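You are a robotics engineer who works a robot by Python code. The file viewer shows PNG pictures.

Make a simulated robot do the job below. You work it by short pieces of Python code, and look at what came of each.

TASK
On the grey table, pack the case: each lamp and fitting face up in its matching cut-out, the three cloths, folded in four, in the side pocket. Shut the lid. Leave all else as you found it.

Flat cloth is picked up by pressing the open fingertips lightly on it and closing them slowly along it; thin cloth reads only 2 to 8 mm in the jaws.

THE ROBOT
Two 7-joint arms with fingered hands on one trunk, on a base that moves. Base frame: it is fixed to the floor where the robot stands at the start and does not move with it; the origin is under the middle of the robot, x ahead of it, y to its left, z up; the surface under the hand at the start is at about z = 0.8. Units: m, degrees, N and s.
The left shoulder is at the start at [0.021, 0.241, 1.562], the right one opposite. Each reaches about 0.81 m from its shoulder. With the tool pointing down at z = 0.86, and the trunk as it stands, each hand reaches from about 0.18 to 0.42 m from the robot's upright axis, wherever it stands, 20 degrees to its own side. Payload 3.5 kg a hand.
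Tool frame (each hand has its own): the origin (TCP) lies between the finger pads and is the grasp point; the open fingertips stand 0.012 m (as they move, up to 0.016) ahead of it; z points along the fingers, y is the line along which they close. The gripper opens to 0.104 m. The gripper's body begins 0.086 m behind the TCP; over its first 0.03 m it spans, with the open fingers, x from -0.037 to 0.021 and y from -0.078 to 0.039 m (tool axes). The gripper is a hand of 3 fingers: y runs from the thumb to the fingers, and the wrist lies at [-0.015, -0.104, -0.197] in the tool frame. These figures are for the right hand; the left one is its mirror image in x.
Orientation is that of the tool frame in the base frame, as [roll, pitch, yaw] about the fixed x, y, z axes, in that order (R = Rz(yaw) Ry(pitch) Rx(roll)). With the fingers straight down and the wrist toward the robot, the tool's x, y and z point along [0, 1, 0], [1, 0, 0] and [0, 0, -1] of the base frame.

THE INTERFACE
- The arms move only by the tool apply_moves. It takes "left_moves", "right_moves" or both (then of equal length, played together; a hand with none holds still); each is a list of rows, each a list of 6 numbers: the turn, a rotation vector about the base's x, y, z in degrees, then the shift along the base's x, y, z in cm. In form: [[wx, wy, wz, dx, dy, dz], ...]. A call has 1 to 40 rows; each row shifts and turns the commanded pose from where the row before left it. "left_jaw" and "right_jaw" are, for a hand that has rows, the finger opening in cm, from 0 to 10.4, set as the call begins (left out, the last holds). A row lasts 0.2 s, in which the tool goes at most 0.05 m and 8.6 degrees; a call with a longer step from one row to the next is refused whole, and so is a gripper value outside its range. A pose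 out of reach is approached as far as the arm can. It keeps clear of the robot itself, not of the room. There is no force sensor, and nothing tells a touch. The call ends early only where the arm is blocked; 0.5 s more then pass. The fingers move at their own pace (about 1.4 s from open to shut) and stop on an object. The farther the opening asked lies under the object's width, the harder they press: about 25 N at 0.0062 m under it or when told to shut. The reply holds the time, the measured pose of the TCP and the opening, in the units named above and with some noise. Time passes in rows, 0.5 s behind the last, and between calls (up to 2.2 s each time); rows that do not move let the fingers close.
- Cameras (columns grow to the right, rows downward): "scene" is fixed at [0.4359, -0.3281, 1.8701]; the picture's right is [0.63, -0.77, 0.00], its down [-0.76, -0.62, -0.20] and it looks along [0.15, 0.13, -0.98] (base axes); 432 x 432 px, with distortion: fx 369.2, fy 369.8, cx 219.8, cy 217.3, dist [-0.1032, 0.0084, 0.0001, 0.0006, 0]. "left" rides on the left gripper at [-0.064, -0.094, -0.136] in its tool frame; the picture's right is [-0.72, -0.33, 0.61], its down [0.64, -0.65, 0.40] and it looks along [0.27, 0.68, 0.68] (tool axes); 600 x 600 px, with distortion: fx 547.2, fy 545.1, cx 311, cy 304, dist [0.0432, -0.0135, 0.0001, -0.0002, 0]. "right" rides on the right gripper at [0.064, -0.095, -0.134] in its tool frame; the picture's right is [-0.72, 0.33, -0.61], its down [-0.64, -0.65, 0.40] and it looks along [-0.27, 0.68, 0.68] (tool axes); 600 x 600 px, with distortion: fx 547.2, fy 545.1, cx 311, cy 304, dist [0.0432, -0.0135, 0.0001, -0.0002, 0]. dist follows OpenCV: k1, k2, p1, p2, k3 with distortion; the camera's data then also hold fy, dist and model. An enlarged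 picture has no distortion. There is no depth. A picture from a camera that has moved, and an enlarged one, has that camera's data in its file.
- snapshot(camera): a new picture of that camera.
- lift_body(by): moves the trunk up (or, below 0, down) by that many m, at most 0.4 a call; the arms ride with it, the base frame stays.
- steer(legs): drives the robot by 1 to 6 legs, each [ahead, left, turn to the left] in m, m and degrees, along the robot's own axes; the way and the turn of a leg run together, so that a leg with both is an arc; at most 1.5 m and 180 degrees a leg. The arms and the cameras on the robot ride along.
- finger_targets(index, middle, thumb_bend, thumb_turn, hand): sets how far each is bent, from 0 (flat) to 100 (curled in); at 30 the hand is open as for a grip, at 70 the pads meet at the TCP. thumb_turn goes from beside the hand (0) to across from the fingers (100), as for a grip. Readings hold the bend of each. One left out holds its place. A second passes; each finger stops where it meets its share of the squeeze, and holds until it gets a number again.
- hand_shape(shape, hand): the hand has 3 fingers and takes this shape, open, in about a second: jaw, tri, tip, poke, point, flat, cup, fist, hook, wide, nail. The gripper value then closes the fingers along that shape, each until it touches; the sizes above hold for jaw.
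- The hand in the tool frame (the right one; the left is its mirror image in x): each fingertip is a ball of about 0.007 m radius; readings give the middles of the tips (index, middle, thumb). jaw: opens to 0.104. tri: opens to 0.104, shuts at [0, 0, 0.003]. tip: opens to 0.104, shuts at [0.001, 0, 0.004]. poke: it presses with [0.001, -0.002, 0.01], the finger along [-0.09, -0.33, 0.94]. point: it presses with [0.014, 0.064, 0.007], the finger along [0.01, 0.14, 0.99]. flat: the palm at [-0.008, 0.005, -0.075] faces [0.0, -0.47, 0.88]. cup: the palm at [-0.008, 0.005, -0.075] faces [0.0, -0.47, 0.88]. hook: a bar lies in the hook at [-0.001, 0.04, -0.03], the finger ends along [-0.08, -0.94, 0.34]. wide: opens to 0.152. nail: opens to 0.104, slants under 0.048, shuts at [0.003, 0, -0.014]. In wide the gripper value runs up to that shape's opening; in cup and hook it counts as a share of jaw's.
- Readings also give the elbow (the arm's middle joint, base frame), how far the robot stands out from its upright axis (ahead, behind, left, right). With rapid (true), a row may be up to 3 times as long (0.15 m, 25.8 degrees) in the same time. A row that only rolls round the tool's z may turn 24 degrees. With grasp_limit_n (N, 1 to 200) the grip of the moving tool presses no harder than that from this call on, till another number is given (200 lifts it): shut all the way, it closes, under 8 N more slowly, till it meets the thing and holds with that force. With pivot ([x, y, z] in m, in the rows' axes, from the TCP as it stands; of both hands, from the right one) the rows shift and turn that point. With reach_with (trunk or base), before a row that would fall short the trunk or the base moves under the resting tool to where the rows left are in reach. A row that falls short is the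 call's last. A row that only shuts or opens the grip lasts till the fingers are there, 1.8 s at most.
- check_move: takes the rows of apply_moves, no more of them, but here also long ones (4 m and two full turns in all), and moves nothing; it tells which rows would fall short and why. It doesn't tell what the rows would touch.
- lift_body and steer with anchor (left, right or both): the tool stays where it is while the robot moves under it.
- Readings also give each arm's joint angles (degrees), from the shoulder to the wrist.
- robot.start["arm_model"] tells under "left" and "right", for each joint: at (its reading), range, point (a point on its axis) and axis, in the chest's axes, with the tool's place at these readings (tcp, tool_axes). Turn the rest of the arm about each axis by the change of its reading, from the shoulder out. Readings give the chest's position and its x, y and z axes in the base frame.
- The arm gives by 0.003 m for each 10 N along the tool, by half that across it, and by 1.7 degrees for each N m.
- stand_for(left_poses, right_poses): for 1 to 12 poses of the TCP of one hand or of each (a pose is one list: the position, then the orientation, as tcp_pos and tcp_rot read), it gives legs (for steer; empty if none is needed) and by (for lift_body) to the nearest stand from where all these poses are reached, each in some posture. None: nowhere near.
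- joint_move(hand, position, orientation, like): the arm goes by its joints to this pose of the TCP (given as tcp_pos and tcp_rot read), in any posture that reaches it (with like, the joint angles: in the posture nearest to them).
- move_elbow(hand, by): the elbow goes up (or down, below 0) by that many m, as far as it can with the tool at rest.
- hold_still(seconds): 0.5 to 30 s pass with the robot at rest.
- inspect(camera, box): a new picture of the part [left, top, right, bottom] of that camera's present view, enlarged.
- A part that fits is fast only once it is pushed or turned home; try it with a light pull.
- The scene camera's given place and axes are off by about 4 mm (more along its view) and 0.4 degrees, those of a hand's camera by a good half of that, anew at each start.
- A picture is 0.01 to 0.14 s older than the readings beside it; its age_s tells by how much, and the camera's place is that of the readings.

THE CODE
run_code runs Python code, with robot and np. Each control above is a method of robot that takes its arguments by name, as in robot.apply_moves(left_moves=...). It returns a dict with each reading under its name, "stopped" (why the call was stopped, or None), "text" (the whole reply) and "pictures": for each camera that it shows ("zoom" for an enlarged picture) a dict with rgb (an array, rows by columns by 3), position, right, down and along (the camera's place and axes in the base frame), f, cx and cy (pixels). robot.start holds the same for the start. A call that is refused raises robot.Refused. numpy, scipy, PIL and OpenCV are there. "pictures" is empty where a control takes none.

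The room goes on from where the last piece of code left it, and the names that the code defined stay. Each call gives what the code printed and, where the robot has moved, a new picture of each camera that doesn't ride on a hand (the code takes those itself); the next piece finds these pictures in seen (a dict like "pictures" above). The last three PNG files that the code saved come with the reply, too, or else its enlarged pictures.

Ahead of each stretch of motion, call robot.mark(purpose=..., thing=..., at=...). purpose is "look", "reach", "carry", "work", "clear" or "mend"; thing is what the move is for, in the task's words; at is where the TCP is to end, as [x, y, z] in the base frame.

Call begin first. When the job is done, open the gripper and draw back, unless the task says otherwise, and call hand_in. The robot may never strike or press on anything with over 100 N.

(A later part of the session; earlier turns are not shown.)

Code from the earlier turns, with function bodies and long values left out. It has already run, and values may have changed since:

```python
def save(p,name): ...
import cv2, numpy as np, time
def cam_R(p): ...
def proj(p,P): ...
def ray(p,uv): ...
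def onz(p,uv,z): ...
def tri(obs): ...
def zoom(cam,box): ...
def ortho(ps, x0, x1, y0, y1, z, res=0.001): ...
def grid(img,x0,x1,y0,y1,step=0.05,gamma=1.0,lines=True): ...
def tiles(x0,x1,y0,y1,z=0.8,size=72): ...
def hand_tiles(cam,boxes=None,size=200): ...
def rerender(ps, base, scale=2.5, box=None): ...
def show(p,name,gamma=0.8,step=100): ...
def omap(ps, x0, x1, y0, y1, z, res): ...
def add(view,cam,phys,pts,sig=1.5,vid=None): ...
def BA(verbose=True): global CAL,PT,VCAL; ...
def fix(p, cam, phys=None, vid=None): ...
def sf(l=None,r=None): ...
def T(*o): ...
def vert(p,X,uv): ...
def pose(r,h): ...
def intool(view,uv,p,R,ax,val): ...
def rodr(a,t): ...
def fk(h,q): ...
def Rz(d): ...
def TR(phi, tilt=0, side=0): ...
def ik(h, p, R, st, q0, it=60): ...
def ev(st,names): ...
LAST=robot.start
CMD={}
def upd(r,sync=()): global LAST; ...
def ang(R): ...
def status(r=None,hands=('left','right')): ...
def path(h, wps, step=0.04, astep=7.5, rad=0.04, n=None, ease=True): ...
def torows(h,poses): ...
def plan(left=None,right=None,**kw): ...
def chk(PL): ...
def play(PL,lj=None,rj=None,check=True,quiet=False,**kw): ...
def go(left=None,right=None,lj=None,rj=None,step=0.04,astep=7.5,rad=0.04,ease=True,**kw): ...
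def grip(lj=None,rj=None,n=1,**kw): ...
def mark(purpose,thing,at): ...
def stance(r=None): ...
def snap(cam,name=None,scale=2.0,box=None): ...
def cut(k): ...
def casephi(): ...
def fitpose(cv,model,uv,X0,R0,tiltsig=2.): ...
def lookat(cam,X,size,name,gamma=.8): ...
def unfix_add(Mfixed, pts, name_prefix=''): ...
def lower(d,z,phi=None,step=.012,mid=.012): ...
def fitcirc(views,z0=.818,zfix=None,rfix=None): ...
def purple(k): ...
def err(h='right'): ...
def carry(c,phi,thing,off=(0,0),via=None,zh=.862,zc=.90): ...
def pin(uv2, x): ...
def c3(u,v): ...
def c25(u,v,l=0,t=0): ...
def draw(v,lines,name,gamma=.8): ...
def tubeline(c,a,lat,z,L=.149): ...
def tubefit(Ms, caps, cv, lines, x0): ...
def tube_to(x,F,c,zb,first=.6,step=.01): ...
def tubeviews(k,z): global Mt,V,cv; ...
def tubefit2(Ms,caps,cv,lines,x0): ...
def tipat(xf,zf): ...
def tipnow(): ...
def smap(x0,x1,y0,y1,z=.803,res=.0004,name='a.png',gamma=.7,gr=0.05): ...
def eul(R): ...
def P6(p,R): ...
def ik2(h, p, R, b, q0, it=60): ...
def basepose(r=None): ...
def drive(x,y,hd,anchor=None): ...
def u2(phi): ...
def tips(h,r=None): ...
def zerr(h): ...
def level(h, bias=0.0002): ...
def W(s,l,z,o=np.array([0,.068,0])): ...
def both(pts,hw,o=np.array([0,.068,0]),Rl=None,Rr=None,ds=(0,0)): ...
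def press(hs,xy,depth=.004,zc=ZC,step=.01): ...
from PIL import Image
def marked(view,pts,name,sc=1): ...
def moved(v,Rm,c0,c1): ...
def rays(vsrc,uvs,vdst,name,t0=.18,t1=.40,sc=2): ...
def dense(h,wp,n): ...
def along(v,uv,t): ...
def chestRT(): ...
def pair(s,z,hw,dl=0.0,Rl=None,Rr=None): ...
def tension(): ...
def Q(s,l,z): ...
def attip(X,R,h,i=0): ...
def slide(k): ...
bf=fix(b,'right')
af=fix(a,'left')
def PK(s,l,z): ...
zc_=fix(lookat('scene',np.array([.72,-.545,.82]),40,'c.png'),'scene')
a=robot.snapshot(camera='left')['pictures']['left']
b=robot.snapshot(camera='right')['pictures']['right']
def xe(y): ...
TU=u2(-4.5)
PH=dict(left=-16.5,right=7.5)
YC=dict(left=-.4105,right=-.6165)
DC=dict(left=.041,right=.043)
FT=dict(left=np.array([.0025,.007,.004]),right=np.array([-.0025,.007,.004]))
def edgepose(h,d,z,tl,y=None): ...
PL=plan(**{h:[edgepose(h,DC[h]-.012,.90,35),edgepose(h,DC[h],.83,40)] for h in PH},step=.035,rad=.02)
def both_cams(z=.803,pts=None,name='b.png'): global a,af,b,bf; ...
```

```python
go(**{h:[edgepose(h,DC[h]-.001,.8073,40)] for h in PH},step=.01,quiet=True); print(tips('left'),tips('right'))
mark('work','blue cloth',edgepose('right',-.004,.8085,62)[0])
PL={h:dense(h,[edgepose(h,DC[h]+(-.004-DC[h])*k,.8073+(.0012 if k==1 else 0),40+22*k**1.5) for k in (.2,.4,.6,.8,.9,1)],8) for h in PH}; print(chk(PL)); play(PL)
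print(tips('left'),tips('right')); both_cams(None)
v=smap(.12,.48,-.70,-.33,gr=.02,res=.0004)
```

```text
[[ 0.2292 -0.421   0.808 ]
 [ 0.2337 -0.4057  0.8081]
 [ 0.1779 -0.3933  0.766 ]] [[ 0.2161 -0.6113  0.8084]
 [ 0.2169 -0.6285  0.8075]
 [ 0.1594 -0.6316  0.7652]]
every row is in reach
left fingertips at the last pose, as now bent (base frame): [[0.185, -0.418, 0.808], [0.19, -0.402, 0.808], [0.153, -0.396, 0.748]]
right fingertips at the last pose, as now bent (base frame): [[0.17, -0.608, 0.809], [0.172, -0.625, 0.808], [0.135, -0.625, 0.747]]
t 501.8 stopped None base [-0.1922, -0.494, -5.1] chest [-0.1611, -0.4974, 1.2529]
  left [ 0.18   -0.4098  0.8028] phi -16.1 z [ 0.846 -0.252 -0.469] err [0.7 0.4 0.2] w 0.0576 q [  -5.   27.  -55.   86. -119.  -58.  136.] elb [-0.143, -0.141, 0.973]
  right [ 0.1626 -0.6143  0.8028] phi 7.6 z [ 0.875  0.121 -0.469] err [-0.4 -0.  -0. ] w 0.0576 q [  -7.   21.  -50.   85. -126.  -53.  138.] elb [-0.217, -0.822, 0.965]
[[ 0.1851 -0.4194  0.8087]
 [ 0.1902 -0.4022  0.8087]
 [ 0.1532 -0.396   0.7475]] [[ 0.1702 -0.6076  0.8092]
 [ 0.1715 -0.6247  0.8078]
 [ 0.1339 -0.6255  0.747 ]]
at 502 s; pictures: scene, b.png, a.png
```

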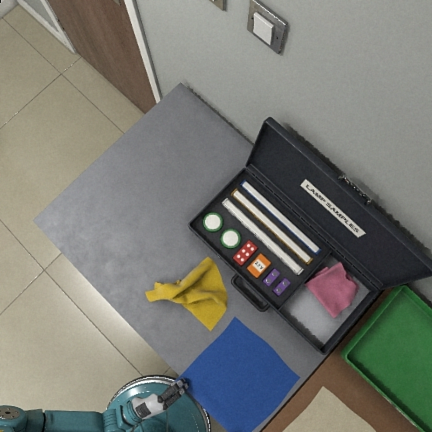

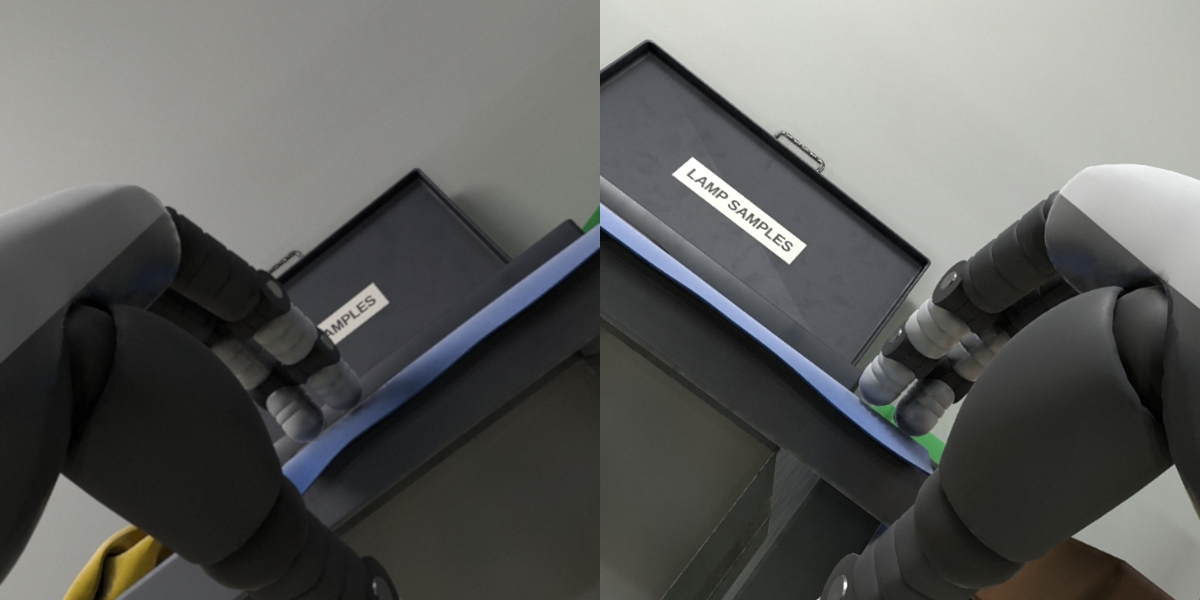

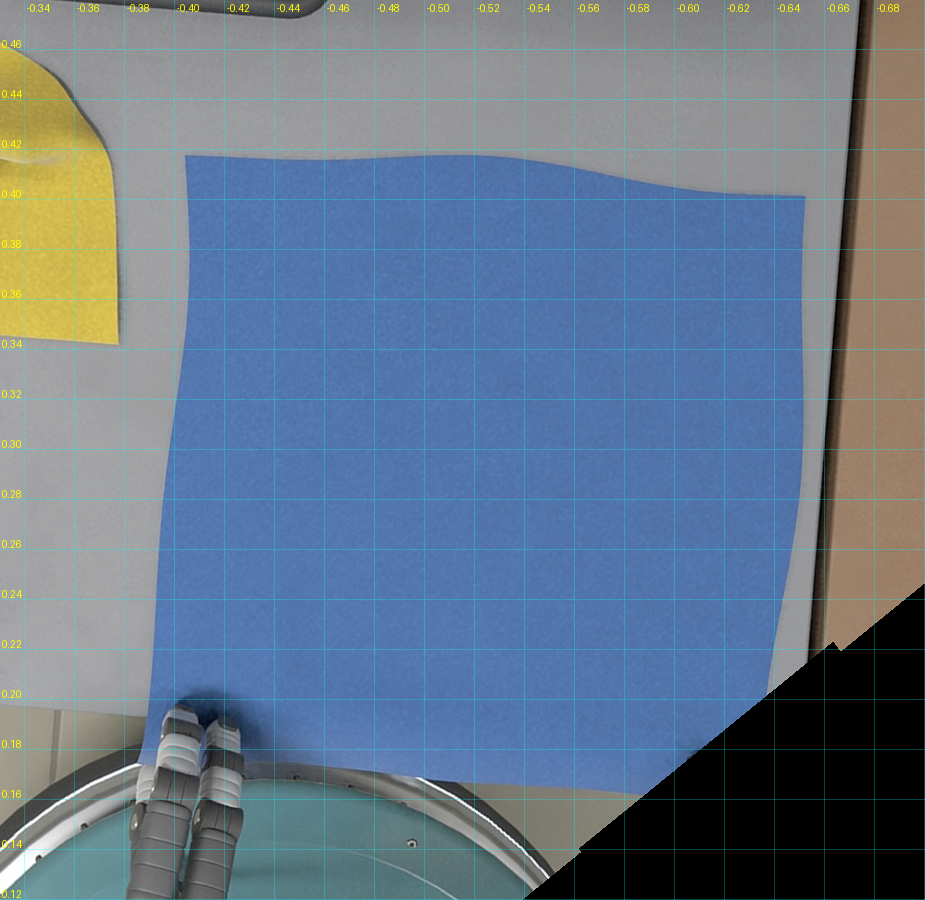

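```python
play({h:[(CMD[h][0]+[0,0,.003],CMD[h][1])]*6 for h in PH},lj=0,rj=0,grasp_limit_n=15,check=False)
both_cams(None,name='a.png')
go(**{h:[(CMD[h][0]+[.004,0,.035],TR(PH[h],58))] for h in PH},step=.012)
both_cams(None); print(tension())
```

```text
t 503.4 stopped None base [-0.1922, -0.494, -5.1] chest [-0.1615, -0.4974, 1.2529]
  left [ 0.1798 -0.4099  0.8072] phi -16.0 z [ 0.848 -0.251 -0.466] err [0.5 0.3 1.6] w 0.0022 q [  -6.   27.  -54.   88. -119.  -58.  136.] elb [-0.144, -0.139, 0.974]
  right [ 0.1623 -0.6143  0.8075] phi 7.5 z [ 0.876  0.119 -0.466] err [-0.7 -0.   1.7] w 0.0029 q [  -8.   21.  -50.   86. -126.  -53.  137.] elb [-0.219, -0.823, 0.965]
t 505.6 stopped None base [-0.1921, -0.494, -5.1] chest [-0.1612, -0.4973, 1.2529]
  left [ 0.1833 -0.4109  0.84  ] phi -16.5 z [ 0.81  -0.247 -0.531] err [-0.  -0.7 -0.6] w 0.0 q [  -9.   31.  -50.  101. -110.  -49.  124.] elb [-0.157, -0.121, 0.984]
  right [ 0.1666 -0.6141  0.8414] phi 7.5 z [ 0.842  0.115 -0.527] err [-0.4  0.2  0.6] w 0.0 q [ -12.   23.  -45.  100. -118.  -42.  126.] elb [-0.24, -0.831, 0.973]
0.0008995018300254047
at 506 s; pictures: scene, a.png, b.png
```

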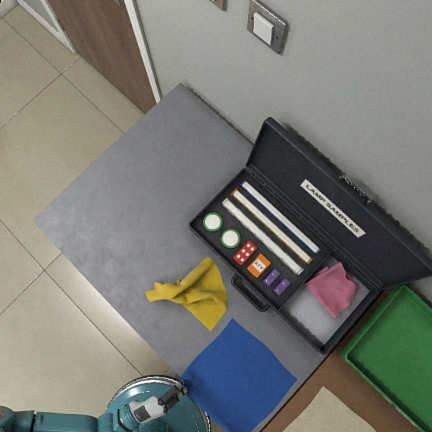

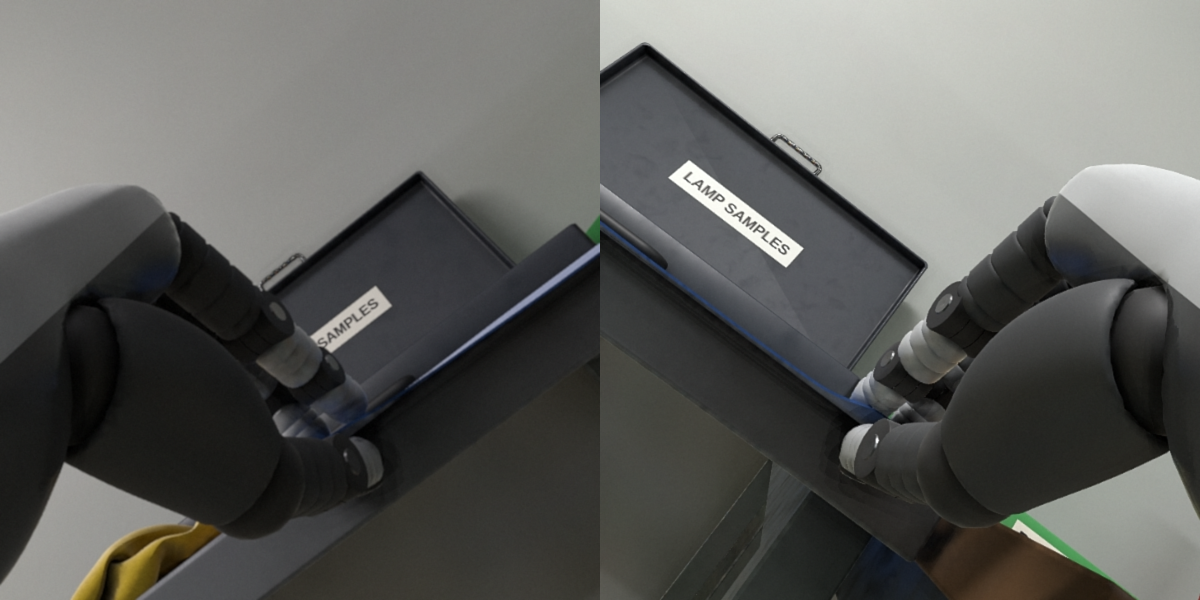

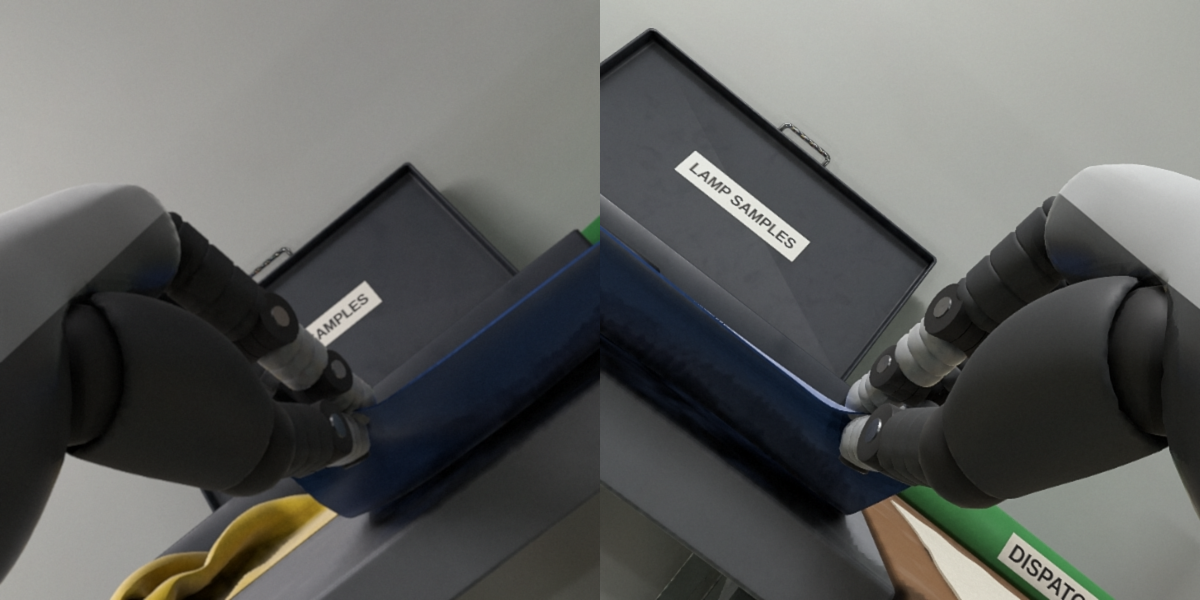

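```python
B0={h:CMD[h][0]*[1,1,0] for h in PH}; TN=u2(85.5); SG=dict(left=-1,right=1)
arc=[(.035,.882,44),(.10,.91,28),(.162,.89,12),(.198,.852,2),(.204,.832,-4)]
PL={h:dense(h,[(B0[h]+TU*s+TN*SG[h]*.0015+[0,0,z],TR(PH[h],tl)) for s,z,tl in arc],17) for h in PH}; print(chk(PL))
mark('work','blue cloth',PL['right'][-1][0]); play(PL); print(tension())
both_cams(None); v=smap(.20,.48,-.70,-.33,gr=.02,res=.0004)
```

```text
every row is in reach
left fingertips at the last pose, as now bent (base frame): [[0.385, -0.436, 0.828], [0.391, -0.416, 0.827], [0.381, -0.426, 0.828]]
right fingertips at the last pose, as now bent (base frame): [[0.368, -0.622, 0.829], [0.37, -0.639, 0.828], [0.359, -0.63, 0.829]]
t 509.7 stopped None base [-0.1922, -0.494, -5.1] chest [-0.1611, -0.4973, 1.2533]
  left [ 0.3876 -0.4285  0.8316] phi -16.4 z [-0.066  0.016 -0.998] err [ 1.  -0.8 -0.4] w 0.0 q [ 44.  17. -46.  76.  22. -65.  29.] elb [0.087, -0.212, 1.034]
  right [ 0.3692 -0.6273  0.8324] phi 7.7 z [-0.07  -0.006 -0.998] err [-1.2  1.5  0.4] w 0.0 q [ 44.   9. -43.  73.  18. -66.  26.] elb [0.035, -0.787, 1.028]
0.002150922850291323
at 510 s; pictures: scene, b.png, a.png
```

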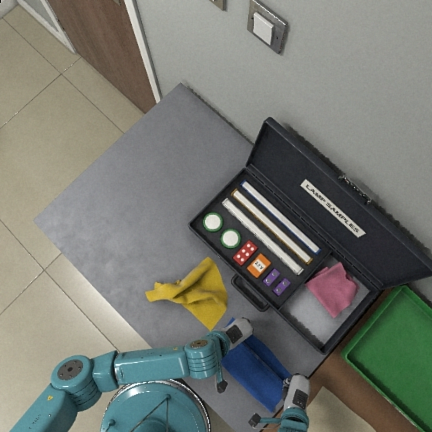

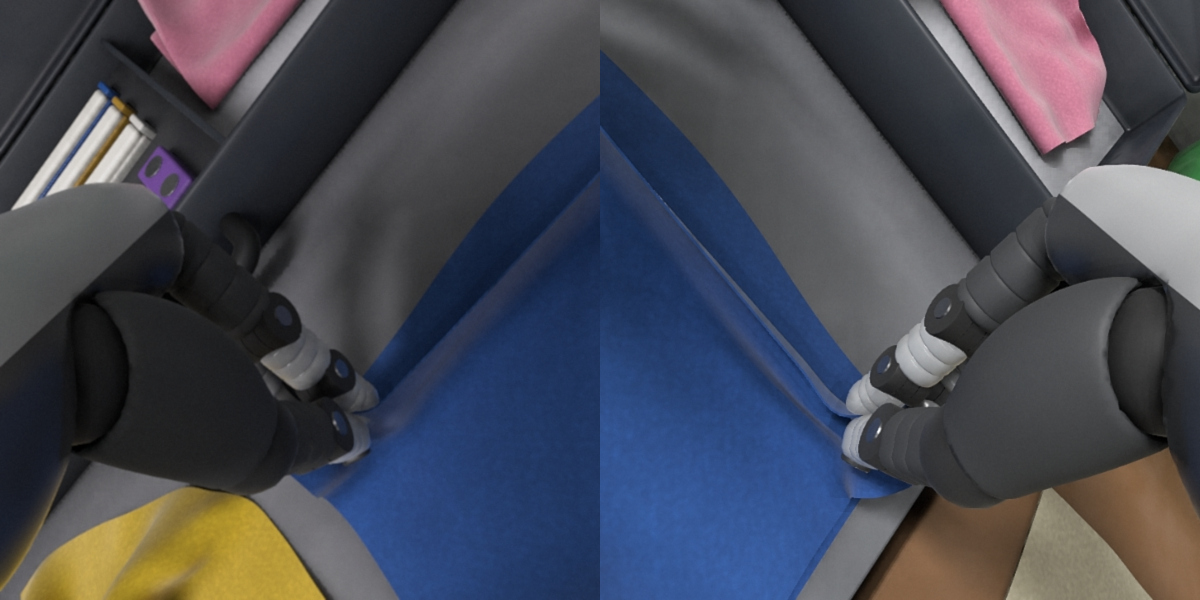

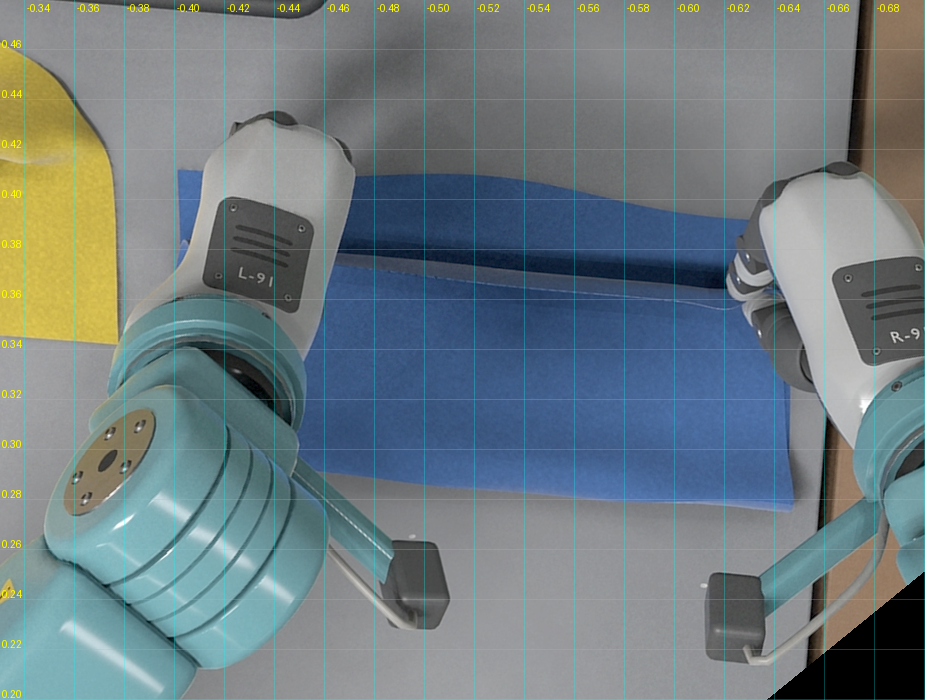

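```python
E0={h:CMD[h][0].copy() for h in PH}
mark('clear','blue cloth',E0['right']+[0,0,.04])
go(**{h:[(E0[h]+TU*.008+TN*SG[h]*.001+[0,0,-.006],None)] for h in PH},step=.005,ease=False,quiet=True)
go(**{h:[(E0[h]+TU*.018+[0,0,-.006],None)] for h in PH},lj=3.2,rj=3.2,step=.004,ease=False,quiet=True)
go(**{h:[(E0[h]+TU*.02+[0,0,.035],None)] for h in PH},step=.015)
both_cams(None); v=smap(.20,.48,-.70,-.33,gr=.02,res=.0004)
```

```text
t 513.8 stopped None base [-0.1922, -0.494, -5.1] chest [-0.1612, -0.4974, 1.2533]
  left [ 0.4064 -0.429   0.8669] phi -16.3 z [-0.064  0.017 -0.998] err [-0.1  0.2 -0.1] w 0.0323 q [ 48.  16. -45.  75.  24. -69.  27.] elb [0.103, -0.218, 1.049]
  right [ 0.3902 -0.6306  0.8675] phi 7.5 z [-0.069 -0.009 -0.998] err [-0.2 -0.2  0.5] w 0.0339 q [ 48.   8. -41.  71.  20. -70.  24.] elb [0.054, -0.783, 1.045]
at 514 s; pictures: scene, b.png, a.png
```

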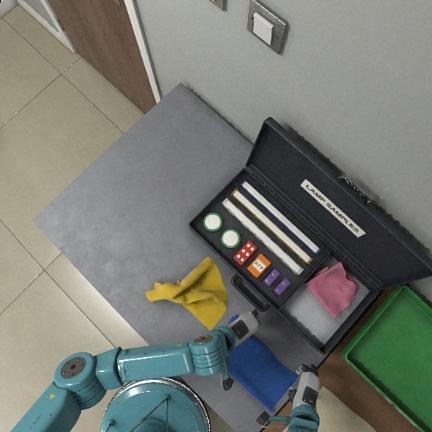

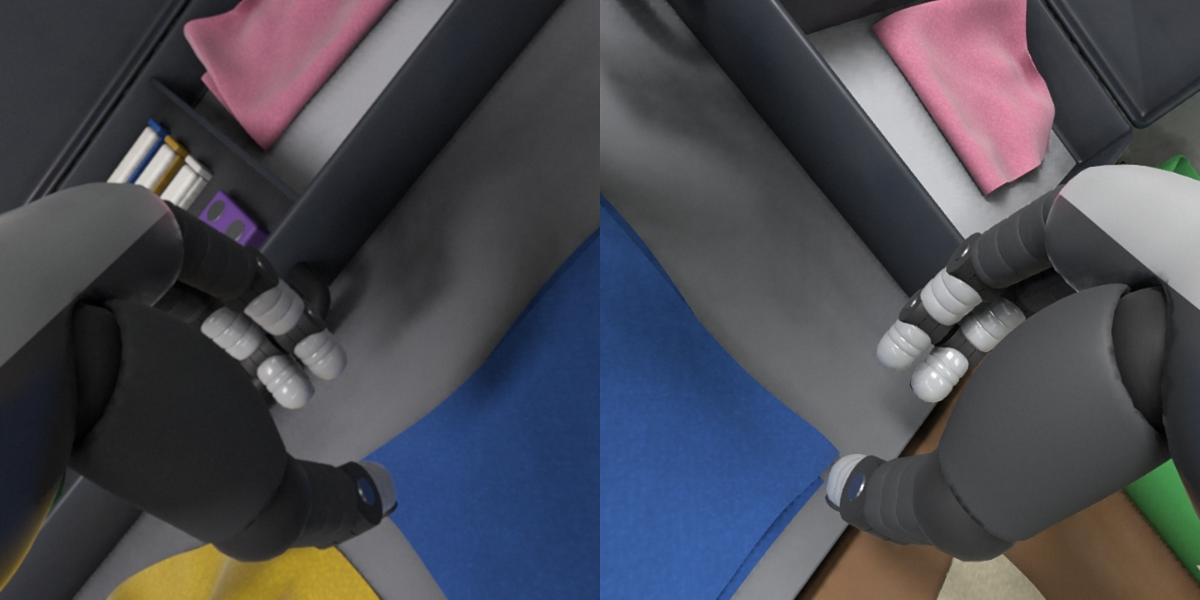

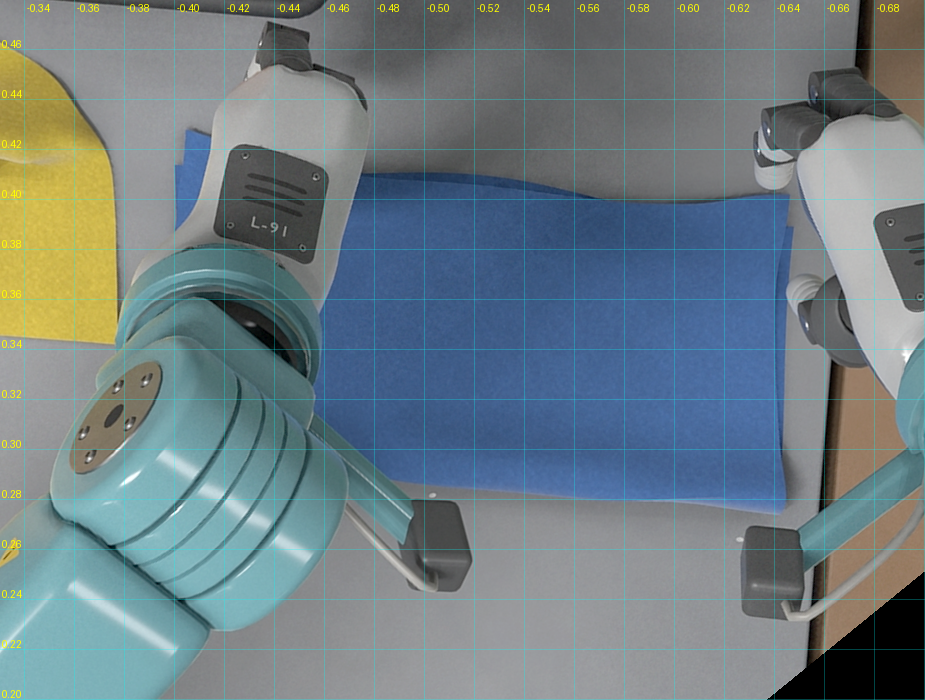

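```python
R0_=np.array([.296,-.6135,0]); L0_=np.array([.309,-.44,0]); dd=np.linalg.norm(L0_-R0_); a0=np.degrees(np.arctan2(*(L0_-R0_)[[1,0]]))
def swing(k,z=.8078):
    Rp=np.array([.296-(.296-.1925)*k**.8,-.6135+.081*np.sin(k*np.pi/2)**1.15,z]); Lp=Rp+dd*u2(a0-90*k)
    Rl=TR(-22-45*k,20); Rr=TR(8-3*k,22)
    return (attip(Lp,Rl,'left',2),Rl),(attip(Rp,Rr,'right',2),Rr)
l_,r_=swing(0)
PL=plan(left=[(l_[0]+[0,0,.035],l_[1]),(l_[0],None)],right=[(r_[0]+[0,0,.035],r_[1]),(r_[0],None)],step=.025,astep=6,rad=.015); print(chk(PL))
sv=dict(CMD); CMD['left']=l_; CMD['right']=r_
ks=np.linspace(0,1,13)[1:]; PS=dict(left=dense('left',[swing(k)[0] for k in ks],20),right=dense('right',[swing(k)[1] for k in ks],20))
CMD.update(sv); print(chk({h:PL[h]+PS[h] for h in PH}))
```

```text
every row is in reach
left fingertips at the last pose, as now bent (base frame): [[0.349, -0.463, 0.823], [0.355, -0.448, 0.823], [0.309, -0.441, 0.808]]
right fingertips at the last pose, as now bent (base frame): [[0.338, -0.602, 0.825], [0.341, -0.619, 0.825], [0.296, -0.614, 0.808]]
every row is in reach
left fingertips at the last pose, as now bent (base frame): [[0.377, -0.59, 0.823], [0.393, -0.583, 0.823], [0.365, -0.545, 0.808]]
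right fingertips at the last pose, as now bent (base frame): [[0.235, -0.524, 0.825], [0.237, -0.54, 0.825], [0.192, -0.533, 0.808]]
at 514 s; pictures: scene
```

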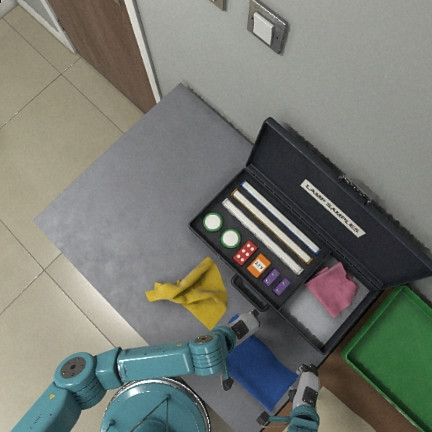

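```python
def swing(k,z=.8078):
    Rp=np.array([.296-(.296-.1925)*k**.8,-.6135+.081*np.sin(k*np.pi/2)**1.15,z]); Lp=Rp+dd*u2(a0-90*k)
    Rl=TR(-22-52*k,11); Rr=TR(8-12*k,12)
    return (attip(Lp,Rl,'left',2),Rl),(attip(Rp,Rr,'right',2),Rr)
l_,r_=swing(0)
PL=plan(left=[(l_[0]+[0,0,.035],l_[1]),(l_[0],None)],right=[(r_[0]+[0,0,.035],r_[1]),(r_[0],None)],step=.025,astep=6,rad=.015)
sv=dict(CMD); CMD['left']=l_; CMD['right']=r_
PS=dict(left=dense('left',[swing(k)[0] for k in ks],20),right=dense('right',[swing(k)[1] for k in ks],20))
CMD.update(sv); t_=chk({h:PL[h]+PS[h] for h in PH}); print(t_)
if 'fall short' not in t_:
    mark('carry','blue cloth',PS['right'][-1][0]); play(PL); print(tips('left')[2],tips('right')[2])
    play({h:PS[h][:9] for h in PH})
    both_cams(None); v=smap(.14,.50,-.70,-.33,gr=.02,res=.0004)
```

```text
every row is in reach
left fingertips at the last pose, as now bent (base frame): [[0.372, -0.593, 0.816], [0.389, -0.588, 0.816], [0.365, -0.546, 0.808]]
right fingertips at the last pose, as now bent (base frame): [[0.239, -0.531, 0.818], [0.238, -0.548, 0.817], [0.193, -0.533, 0.808]]
t 515.6 stopped None base [-0.1922, -0.494, -5.1] chest [-0.1617, -0.4973, 1.2532]
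  left [ 0.3297 -0.4502  0.8173] phi -22.1 z [ 0.179 -0.075 -0.981] err [-1.1 -0.3  1.5] w 0.0323 q [ 28.  23. -48.  95.   5. -53.  38.] elb [0.019, -0.174, 0.996]
  right [ 0.3181 -0.611   0.8174] phi 7.9 z [ 0.204  0.032 -0.979] err [-0.8 -0.5  1.5] w 0.0342 q [ 26.  16. -45.  93.  -2. -56.  39.] elb [-0.046, -0.813, 0.982]
[ 0.3084 -0.4416  0.8093] [ 0.2951 -0.614   0.8094]
t 517.9 stopped None base [-0.1922, -0.494, -5.1] chest [-0.1617, -0.4974, 1.253]
  left [ 0.3784 -0.4576  0.8179] phi -44.7 z [ 0.132 -0.133 -0.982] err [-0.4 -0.1  2.1] w 0.0307 q [ 47.  27. -62.  76.  46. -34.   3.] elb [0.087, -0.165, 1.05]
  right [ 0.2653 -0.565   0.8178] phi 2.7 z [ 0.209  0.012 -0.978] err [-0.4 -0.3  1.9] w 0.0339 q [ 18.  10. -48. 100. -18. -65.  46.] elb [-0.082, -0.775, 0.962]
at 518 s; pictures: scene, b.png, a.png
```

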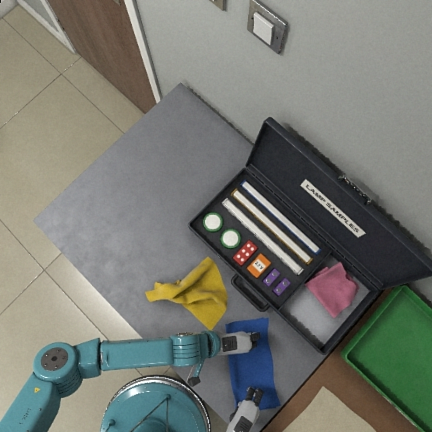

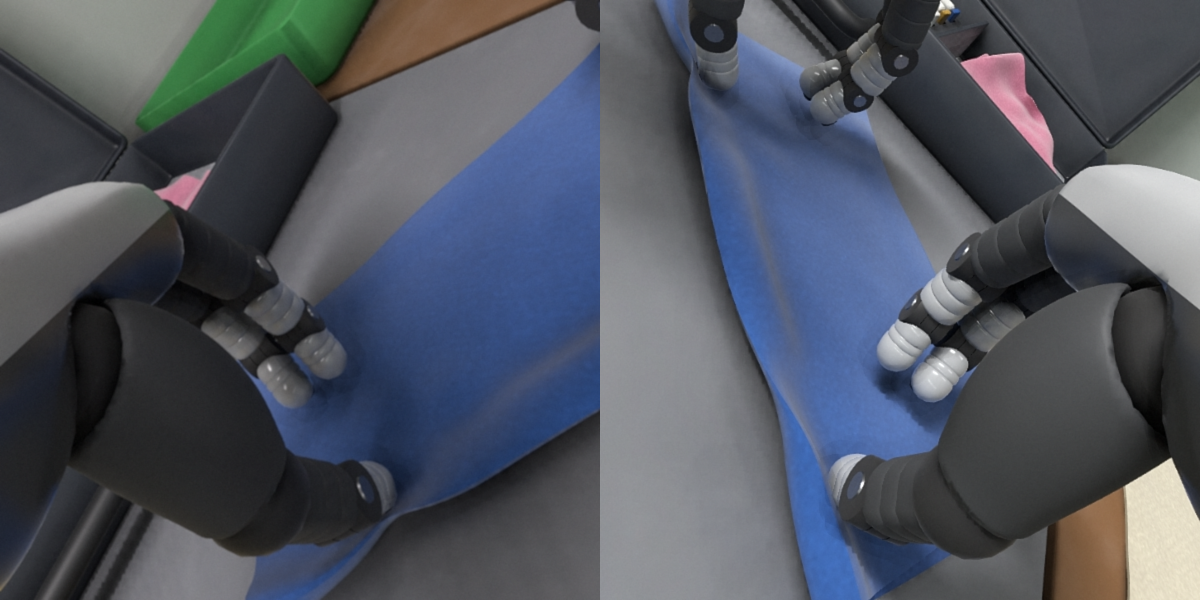

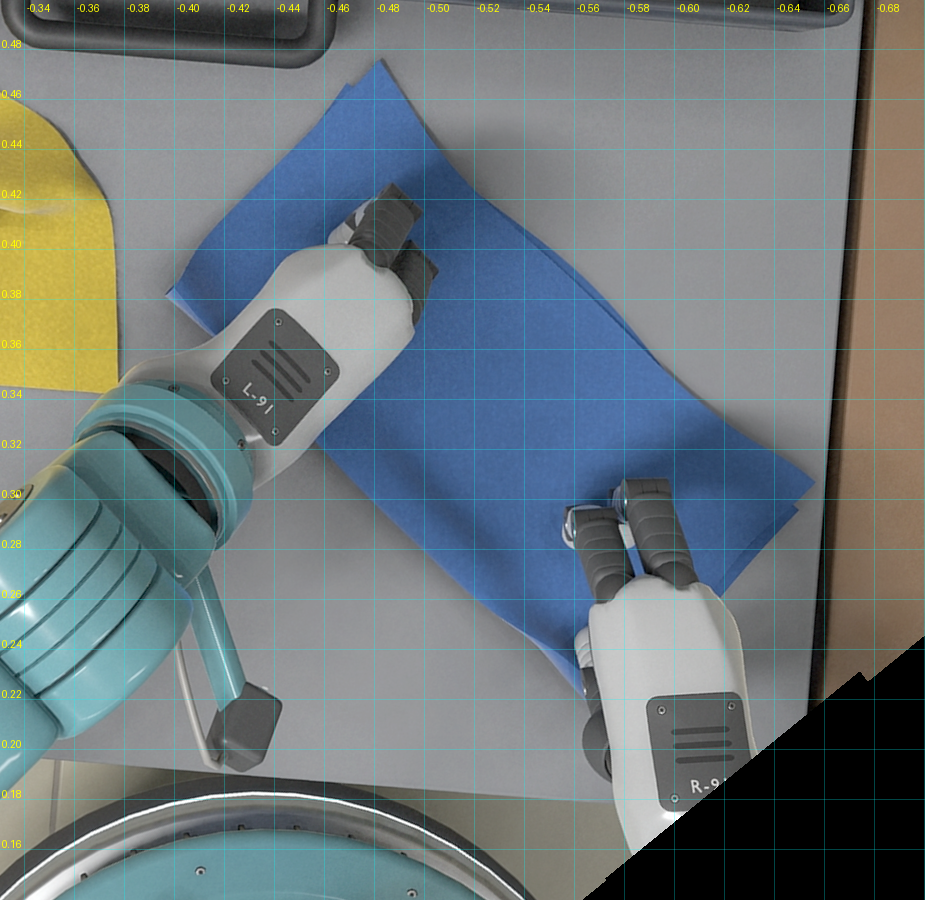

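```python
play({h:PS[h][9:] for h in PH})
both_cams(None); v=smap(.12,.48,-.70,-.40,gr=.02,res=.0004)
```

```text
t 520.8 stopped None base [-0.1922, -0.494, -5.1] chest [-0.1617, -0.4972, 1.2534]
  left [ 0.3721 -0.5688  0.8175] phi -73.9 z [ 0.055 -0.183 -0.982] err [ 0.5 -0.   1.7] w 0.0323 q [ 58.   5. -65.  43.  91. -41. -58.] elb [0.128, -0.28, 1.078]
  right [ 0.2155 -0.5343  0.818 ] phi -3.8 z [ 0.211 -0.009 -0.977] err [-0.1  0.   2.1] w 0.0333 q [ 11.   5. -52. 104. -31. -72.  54.] elb [-0.117, -0.744, 0.952]
at 521 s; pictures: scene, b.png, a.png
```

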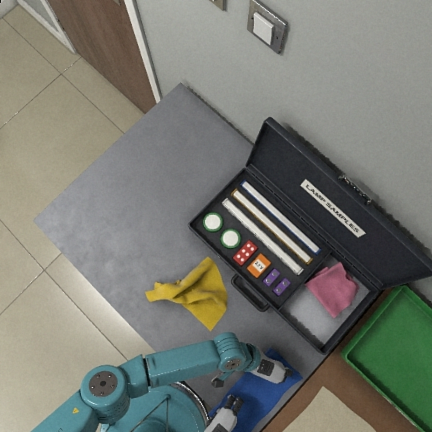

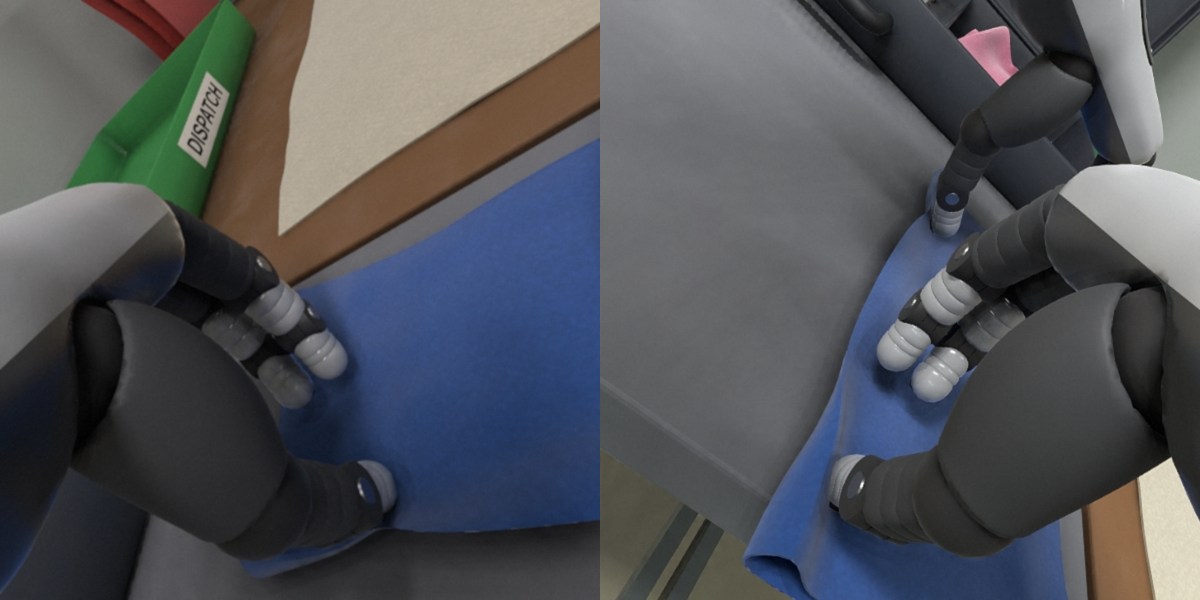

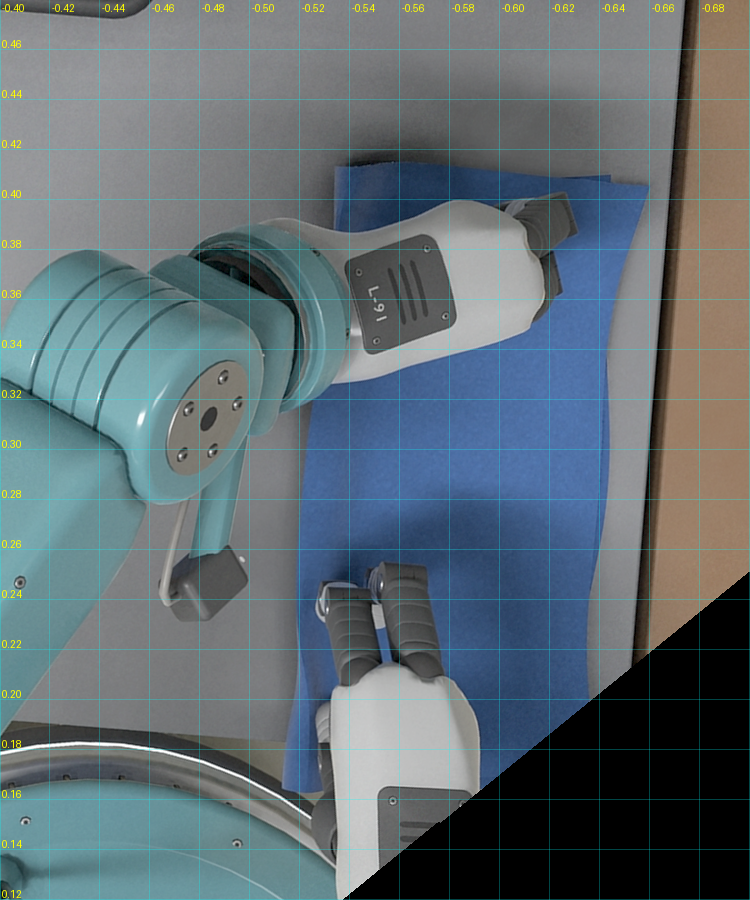

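```python
pl=CMD['left'][0]; pr=CMD['right'][0]; PH['right']=5.
mark('reach','blue cloth',edgepose('right',-.004,.817,62,-.573)[0])
PL=plan(left=[(pl+[0,0,.04],None),(np.array([.36,-.44,.92]),TR(-45,12)),(np.array([.33,-.30,.96]),TR(-25,15))],right=[(pr+[0,0,.035],None),(np.array([.17,-.56,.865]),TR(2,35))],step=.03,rad=.02); print(chk(PL)); play(PL)
upd(robot.finger_targets(index=69,middle=69,thumb_bend=35,hand='right')); FT['right']=np.array(LAST['right_fingertips'])[:2].mean(0)
PL=plan(right=[edgepose('right',-.010,.83,56,-.573),edgepose('right',-.004,.817,63,-.573)],step=.02,rad=.01); print(chk(PL)); play(PL)
print(tips('right')); both_cams(None); v=smap(.12,.48,-.70,-.40,gr=.02,res=.0004)
```

```text
every row is in reach
left fingertips at the last pose, as now bent (base frame): [[0.348, -0.315, 0.962], [0.356, -0.3, 0.962], [0.31, -0.29, 0.951]]
right fingertips at the last pose, as now bent (base frame): [[0.19, -0.554, 0.876], [0.191, -0.571, 0.875], [0.152, -0.561, 0.849]]
t 524.4 stopped None base [-0.1922, -0.494, -5.1] chest [-0.1612, -0.4973, 1.2533]
  left [ 0.3296 -0.3001  0.9596] phi -25.1 z [ 0.231 -0.11  -0.967] err [-0.4 -0.1 -0.4] w 0.0314 q [ 43.  63. -53. 119.  34. -46.  42.] elb [0.014, -0.013, 1.137]
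  right [ 0.17   -0.5603  0.8649] phi 2.1 z [ 0.572  0.019 -0.82 ] err [ 0.  -0.3 -0.1] w 0.0333 q [ -0.  20. -59. 117. -59. -60.  69.] elb [-0.184, -0.814, 0.959]
every row is in reach
right fingertips at the last pose, as now bent (base frame): [[0.174, -0.565, 0.817], [0.176, -0.582, 0.817], [0.145, -0.579, 0.763]]
t 527.2 stopped None base [-0.1922, -0.494, -5.1] chest [-0.1612, -0.4974, 1.2533]
  right [ 0.1676 -0.5716  0.8104] phi 5.5 z [ 0.888  0.078 -0.454] err [ 0.5 -0.7 -0.5] w 0.0477 q [   4.   19.  -68.   82. -110.  -66.  125.] elb [-0.168, -0.812, 0.958]
[[ 0.1746 -0.5652  0.8162]
 [ 0.1757 -0.5815  0.8168]
 [ 0.1463 -0.5786  0.7623]]
at 527 s; pictures: scene, b.png, a.png
```

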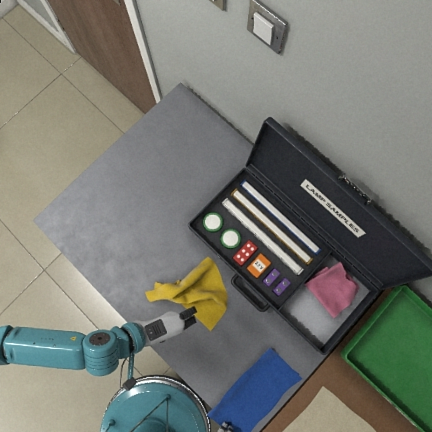

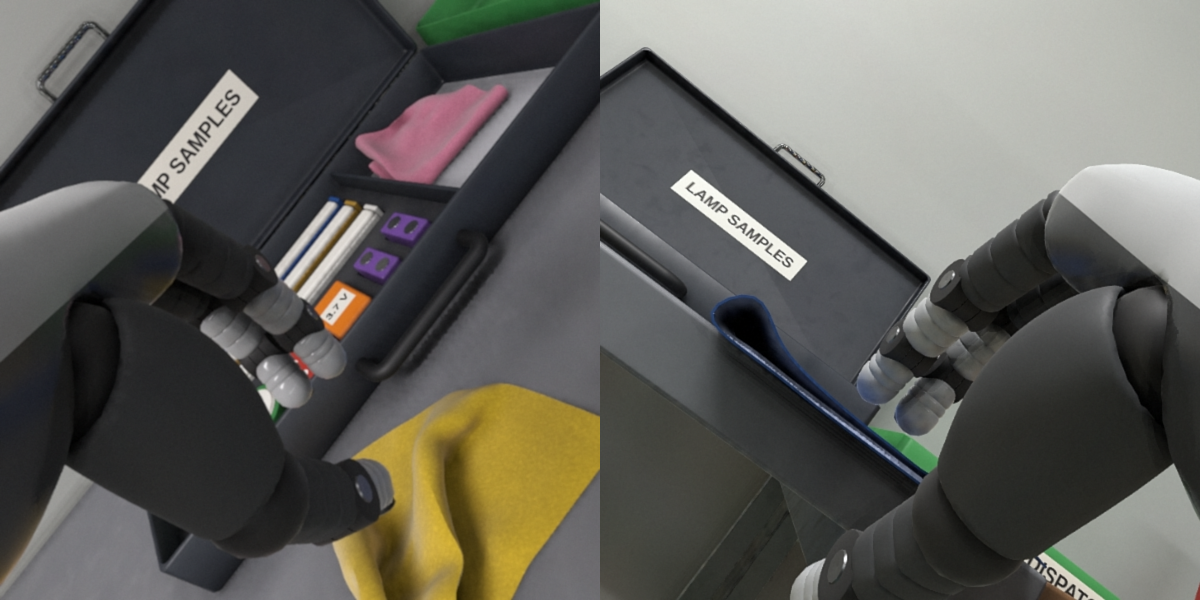

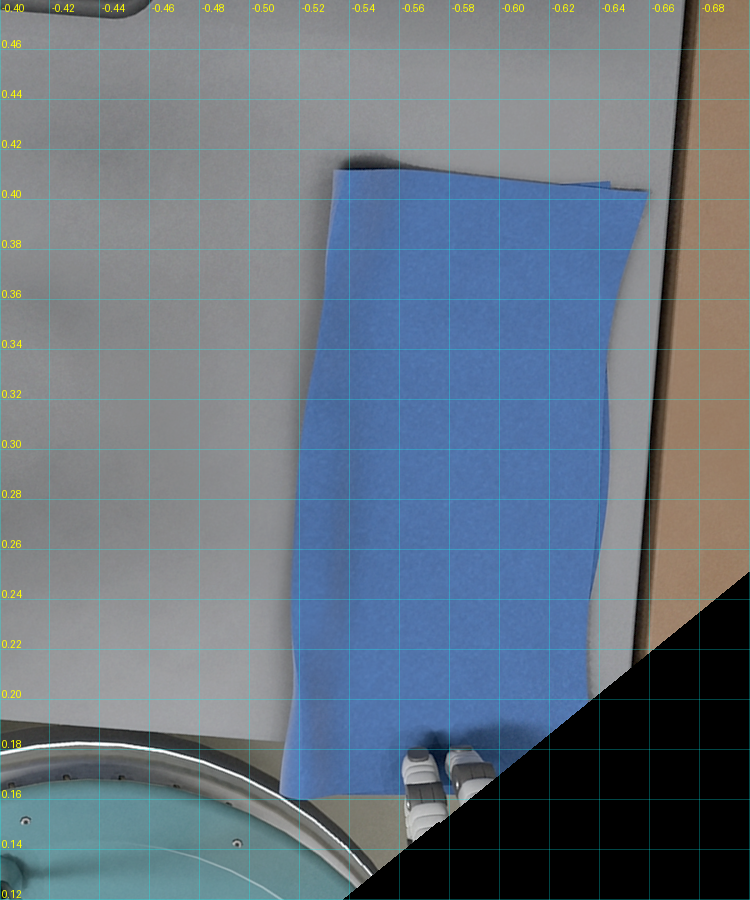

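```python
p=CMD['right'][0]+[.0012,0,-.0035]; R=CMD['right'][1]
play(dict(right=[(p,R)]*6),rj=0,grasp_limit_n=15,check=False)
B1=p*[1,1,0]
mark('work','blue cloth',B1+TU*.215+[0,0,.835])
arc=[(.012,.845,50),(.045,.89,30),(.11,.918,14)]
PL=dict(right=dense('right',[(B1+TU*s+[0,0,z],TR(5-3*i,tl)) for i,(s,z,tl) in enumerate(arc)],11)); print(chk(PL)); play(PL)
both_cams(None); v=smap(.12,.48,-.70,-.40,gr=.02,res=.0004)
```

```text
t 529.0 stopped None base [-0.1922, -0.494, -5.1] chest [-0.1613, -0.4973, 1.2533]
  right [ 0.1687 -0.5716  0.8087] phi 5.4 z [ 0.888  0.076 -0.454] err [ 0.4 -0.7  1.3] w 0.0 q [   4.   19.  -68.   81. -110.  -66.  126.] elb [-0.167, -0.811, 0.957]
every row is in reach
right fingertips at the last pose, as now bent (base frame): [[0.279, -0.573, 0.915], [0.28, -0.592, 0.913], [0.264, -0.58, 0.91]]
t 532.3 stopped None base [-0.1922, -0.494, -5.1] chest [-0.1611, -0.4974, 1.2529]
  right [ 0.278  -0.5803  0.9177] phi -1.0 z [ 0.239 -0.002 -0.971] err [ 0.1 -0.8 -0.3] w 0.0 q [ 26.  11. -48. 113. -12. -83.  45.] elb [-0.042, -0.788, 0.978]
at 533 s; pictures: scene, b.png, a.png
```

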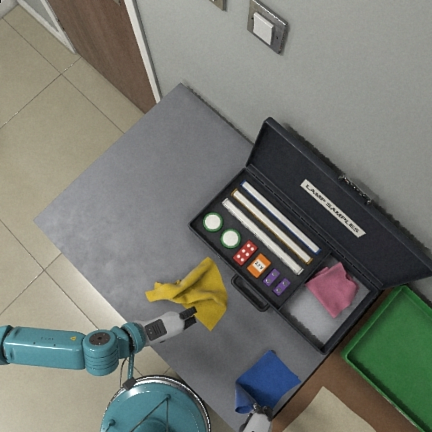

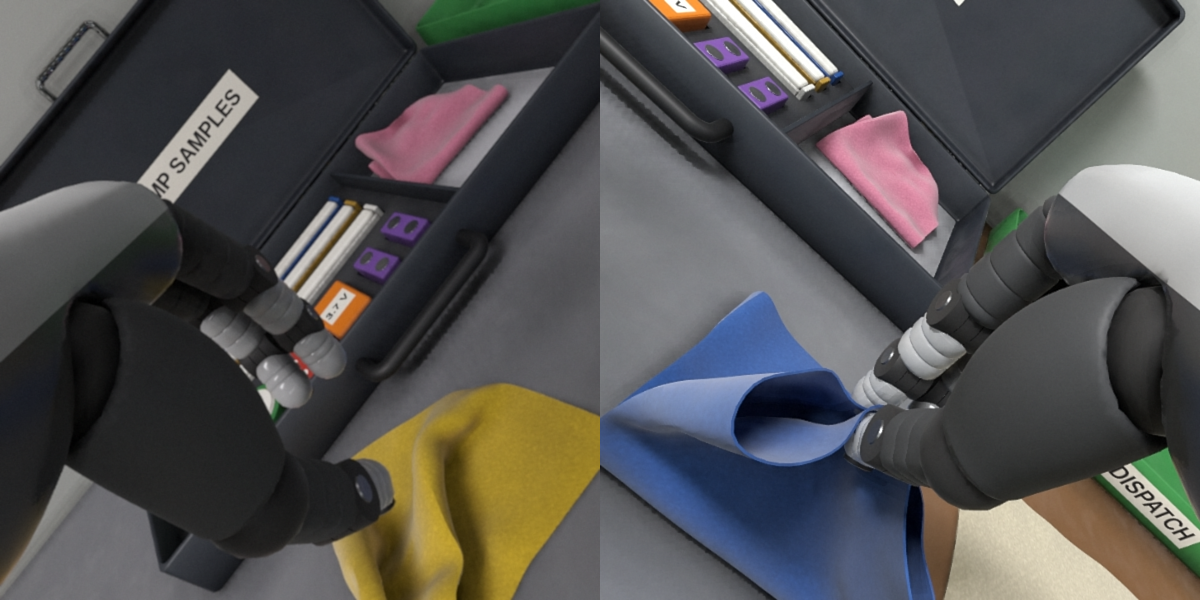

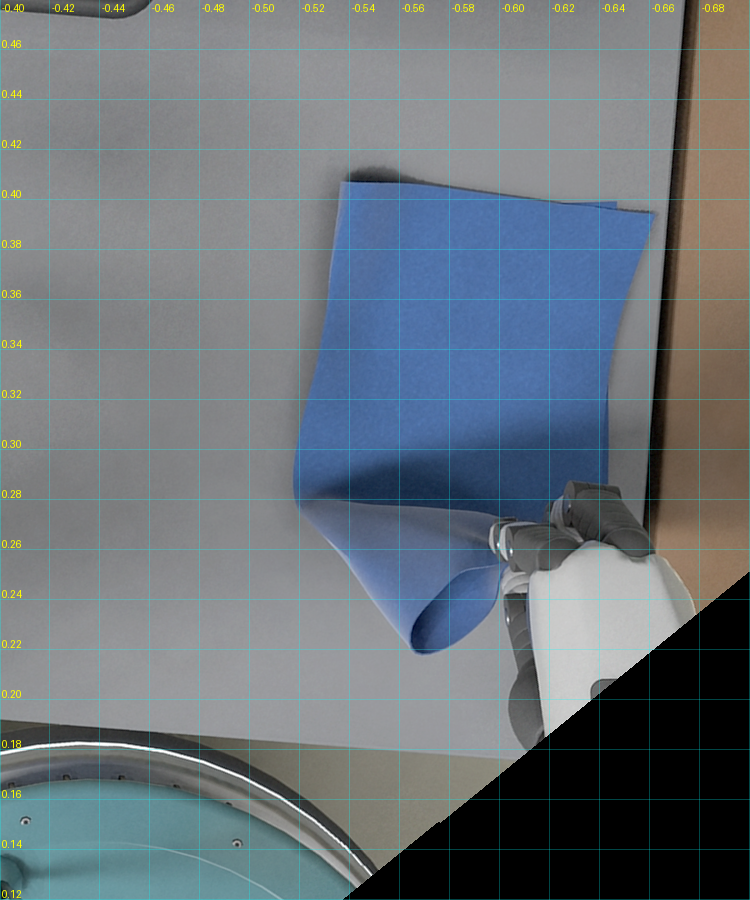

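```python
arc=[(.168,.897,0),(.205,.862,-10),(.216,.838,-16)]
PL=dict(right=dense('right',[(B1+TU*s+TN*-.003+[0,0,z],TR(-4.5,tl)) for s,z,tl in arc],9)); print(chk(PL)); play(PL)
both_cams(None,name='c.png')
p=CMD['right'][0]
go(right=[(p+TU*.014+[0,0,-.004],None)],rj=3.0,step=.004,ease=False,quiet=True)
go(right=[(p+TU*.018+[0,0,.04],None)],step=.015)
both_cams(None); v=smap(.22,.46,-.70,-.46,gr=.02,res=.0003)
```

```text
every row is in reach
right fingertips at the last pose, as now bent (base frame): [[0.384, -0.586, 0.833], [0.38, -0.603, 0.834], [0.373, -0.59, 0.838]]
t 534.7 stopped None base [-0.1922, -0.494, -5.1] chest [-0.1609, -0.4973, 1.2524]
  right [ 0.3834 -0.5919  0.8382] phi -4.3 z [-0.277  0.019 -0.961] err [ 0.  -1.1  0.2] w 0.0 q [ 56.  -3. -45.  48.  20. -73.  35.] elb [0.085, -0.725, 1.078]
t 538.0 stopped None base [-0.1922, -0.494, -5.1] chest [-0.161, -0.4974, 1.2525]
  right [ 0.4012 -0.5933  0.8784] phi -4.3 z [-0.275  0.021 -0.961] err [-0.1 -1.1  0.4] w 0.0304 q [ 65.  -1. -55.  46.  32. -74.  38.] elb [0.107, -0.734, 1.114]
at 538 s; pictures: scene, c.png, b.png, a.png
```

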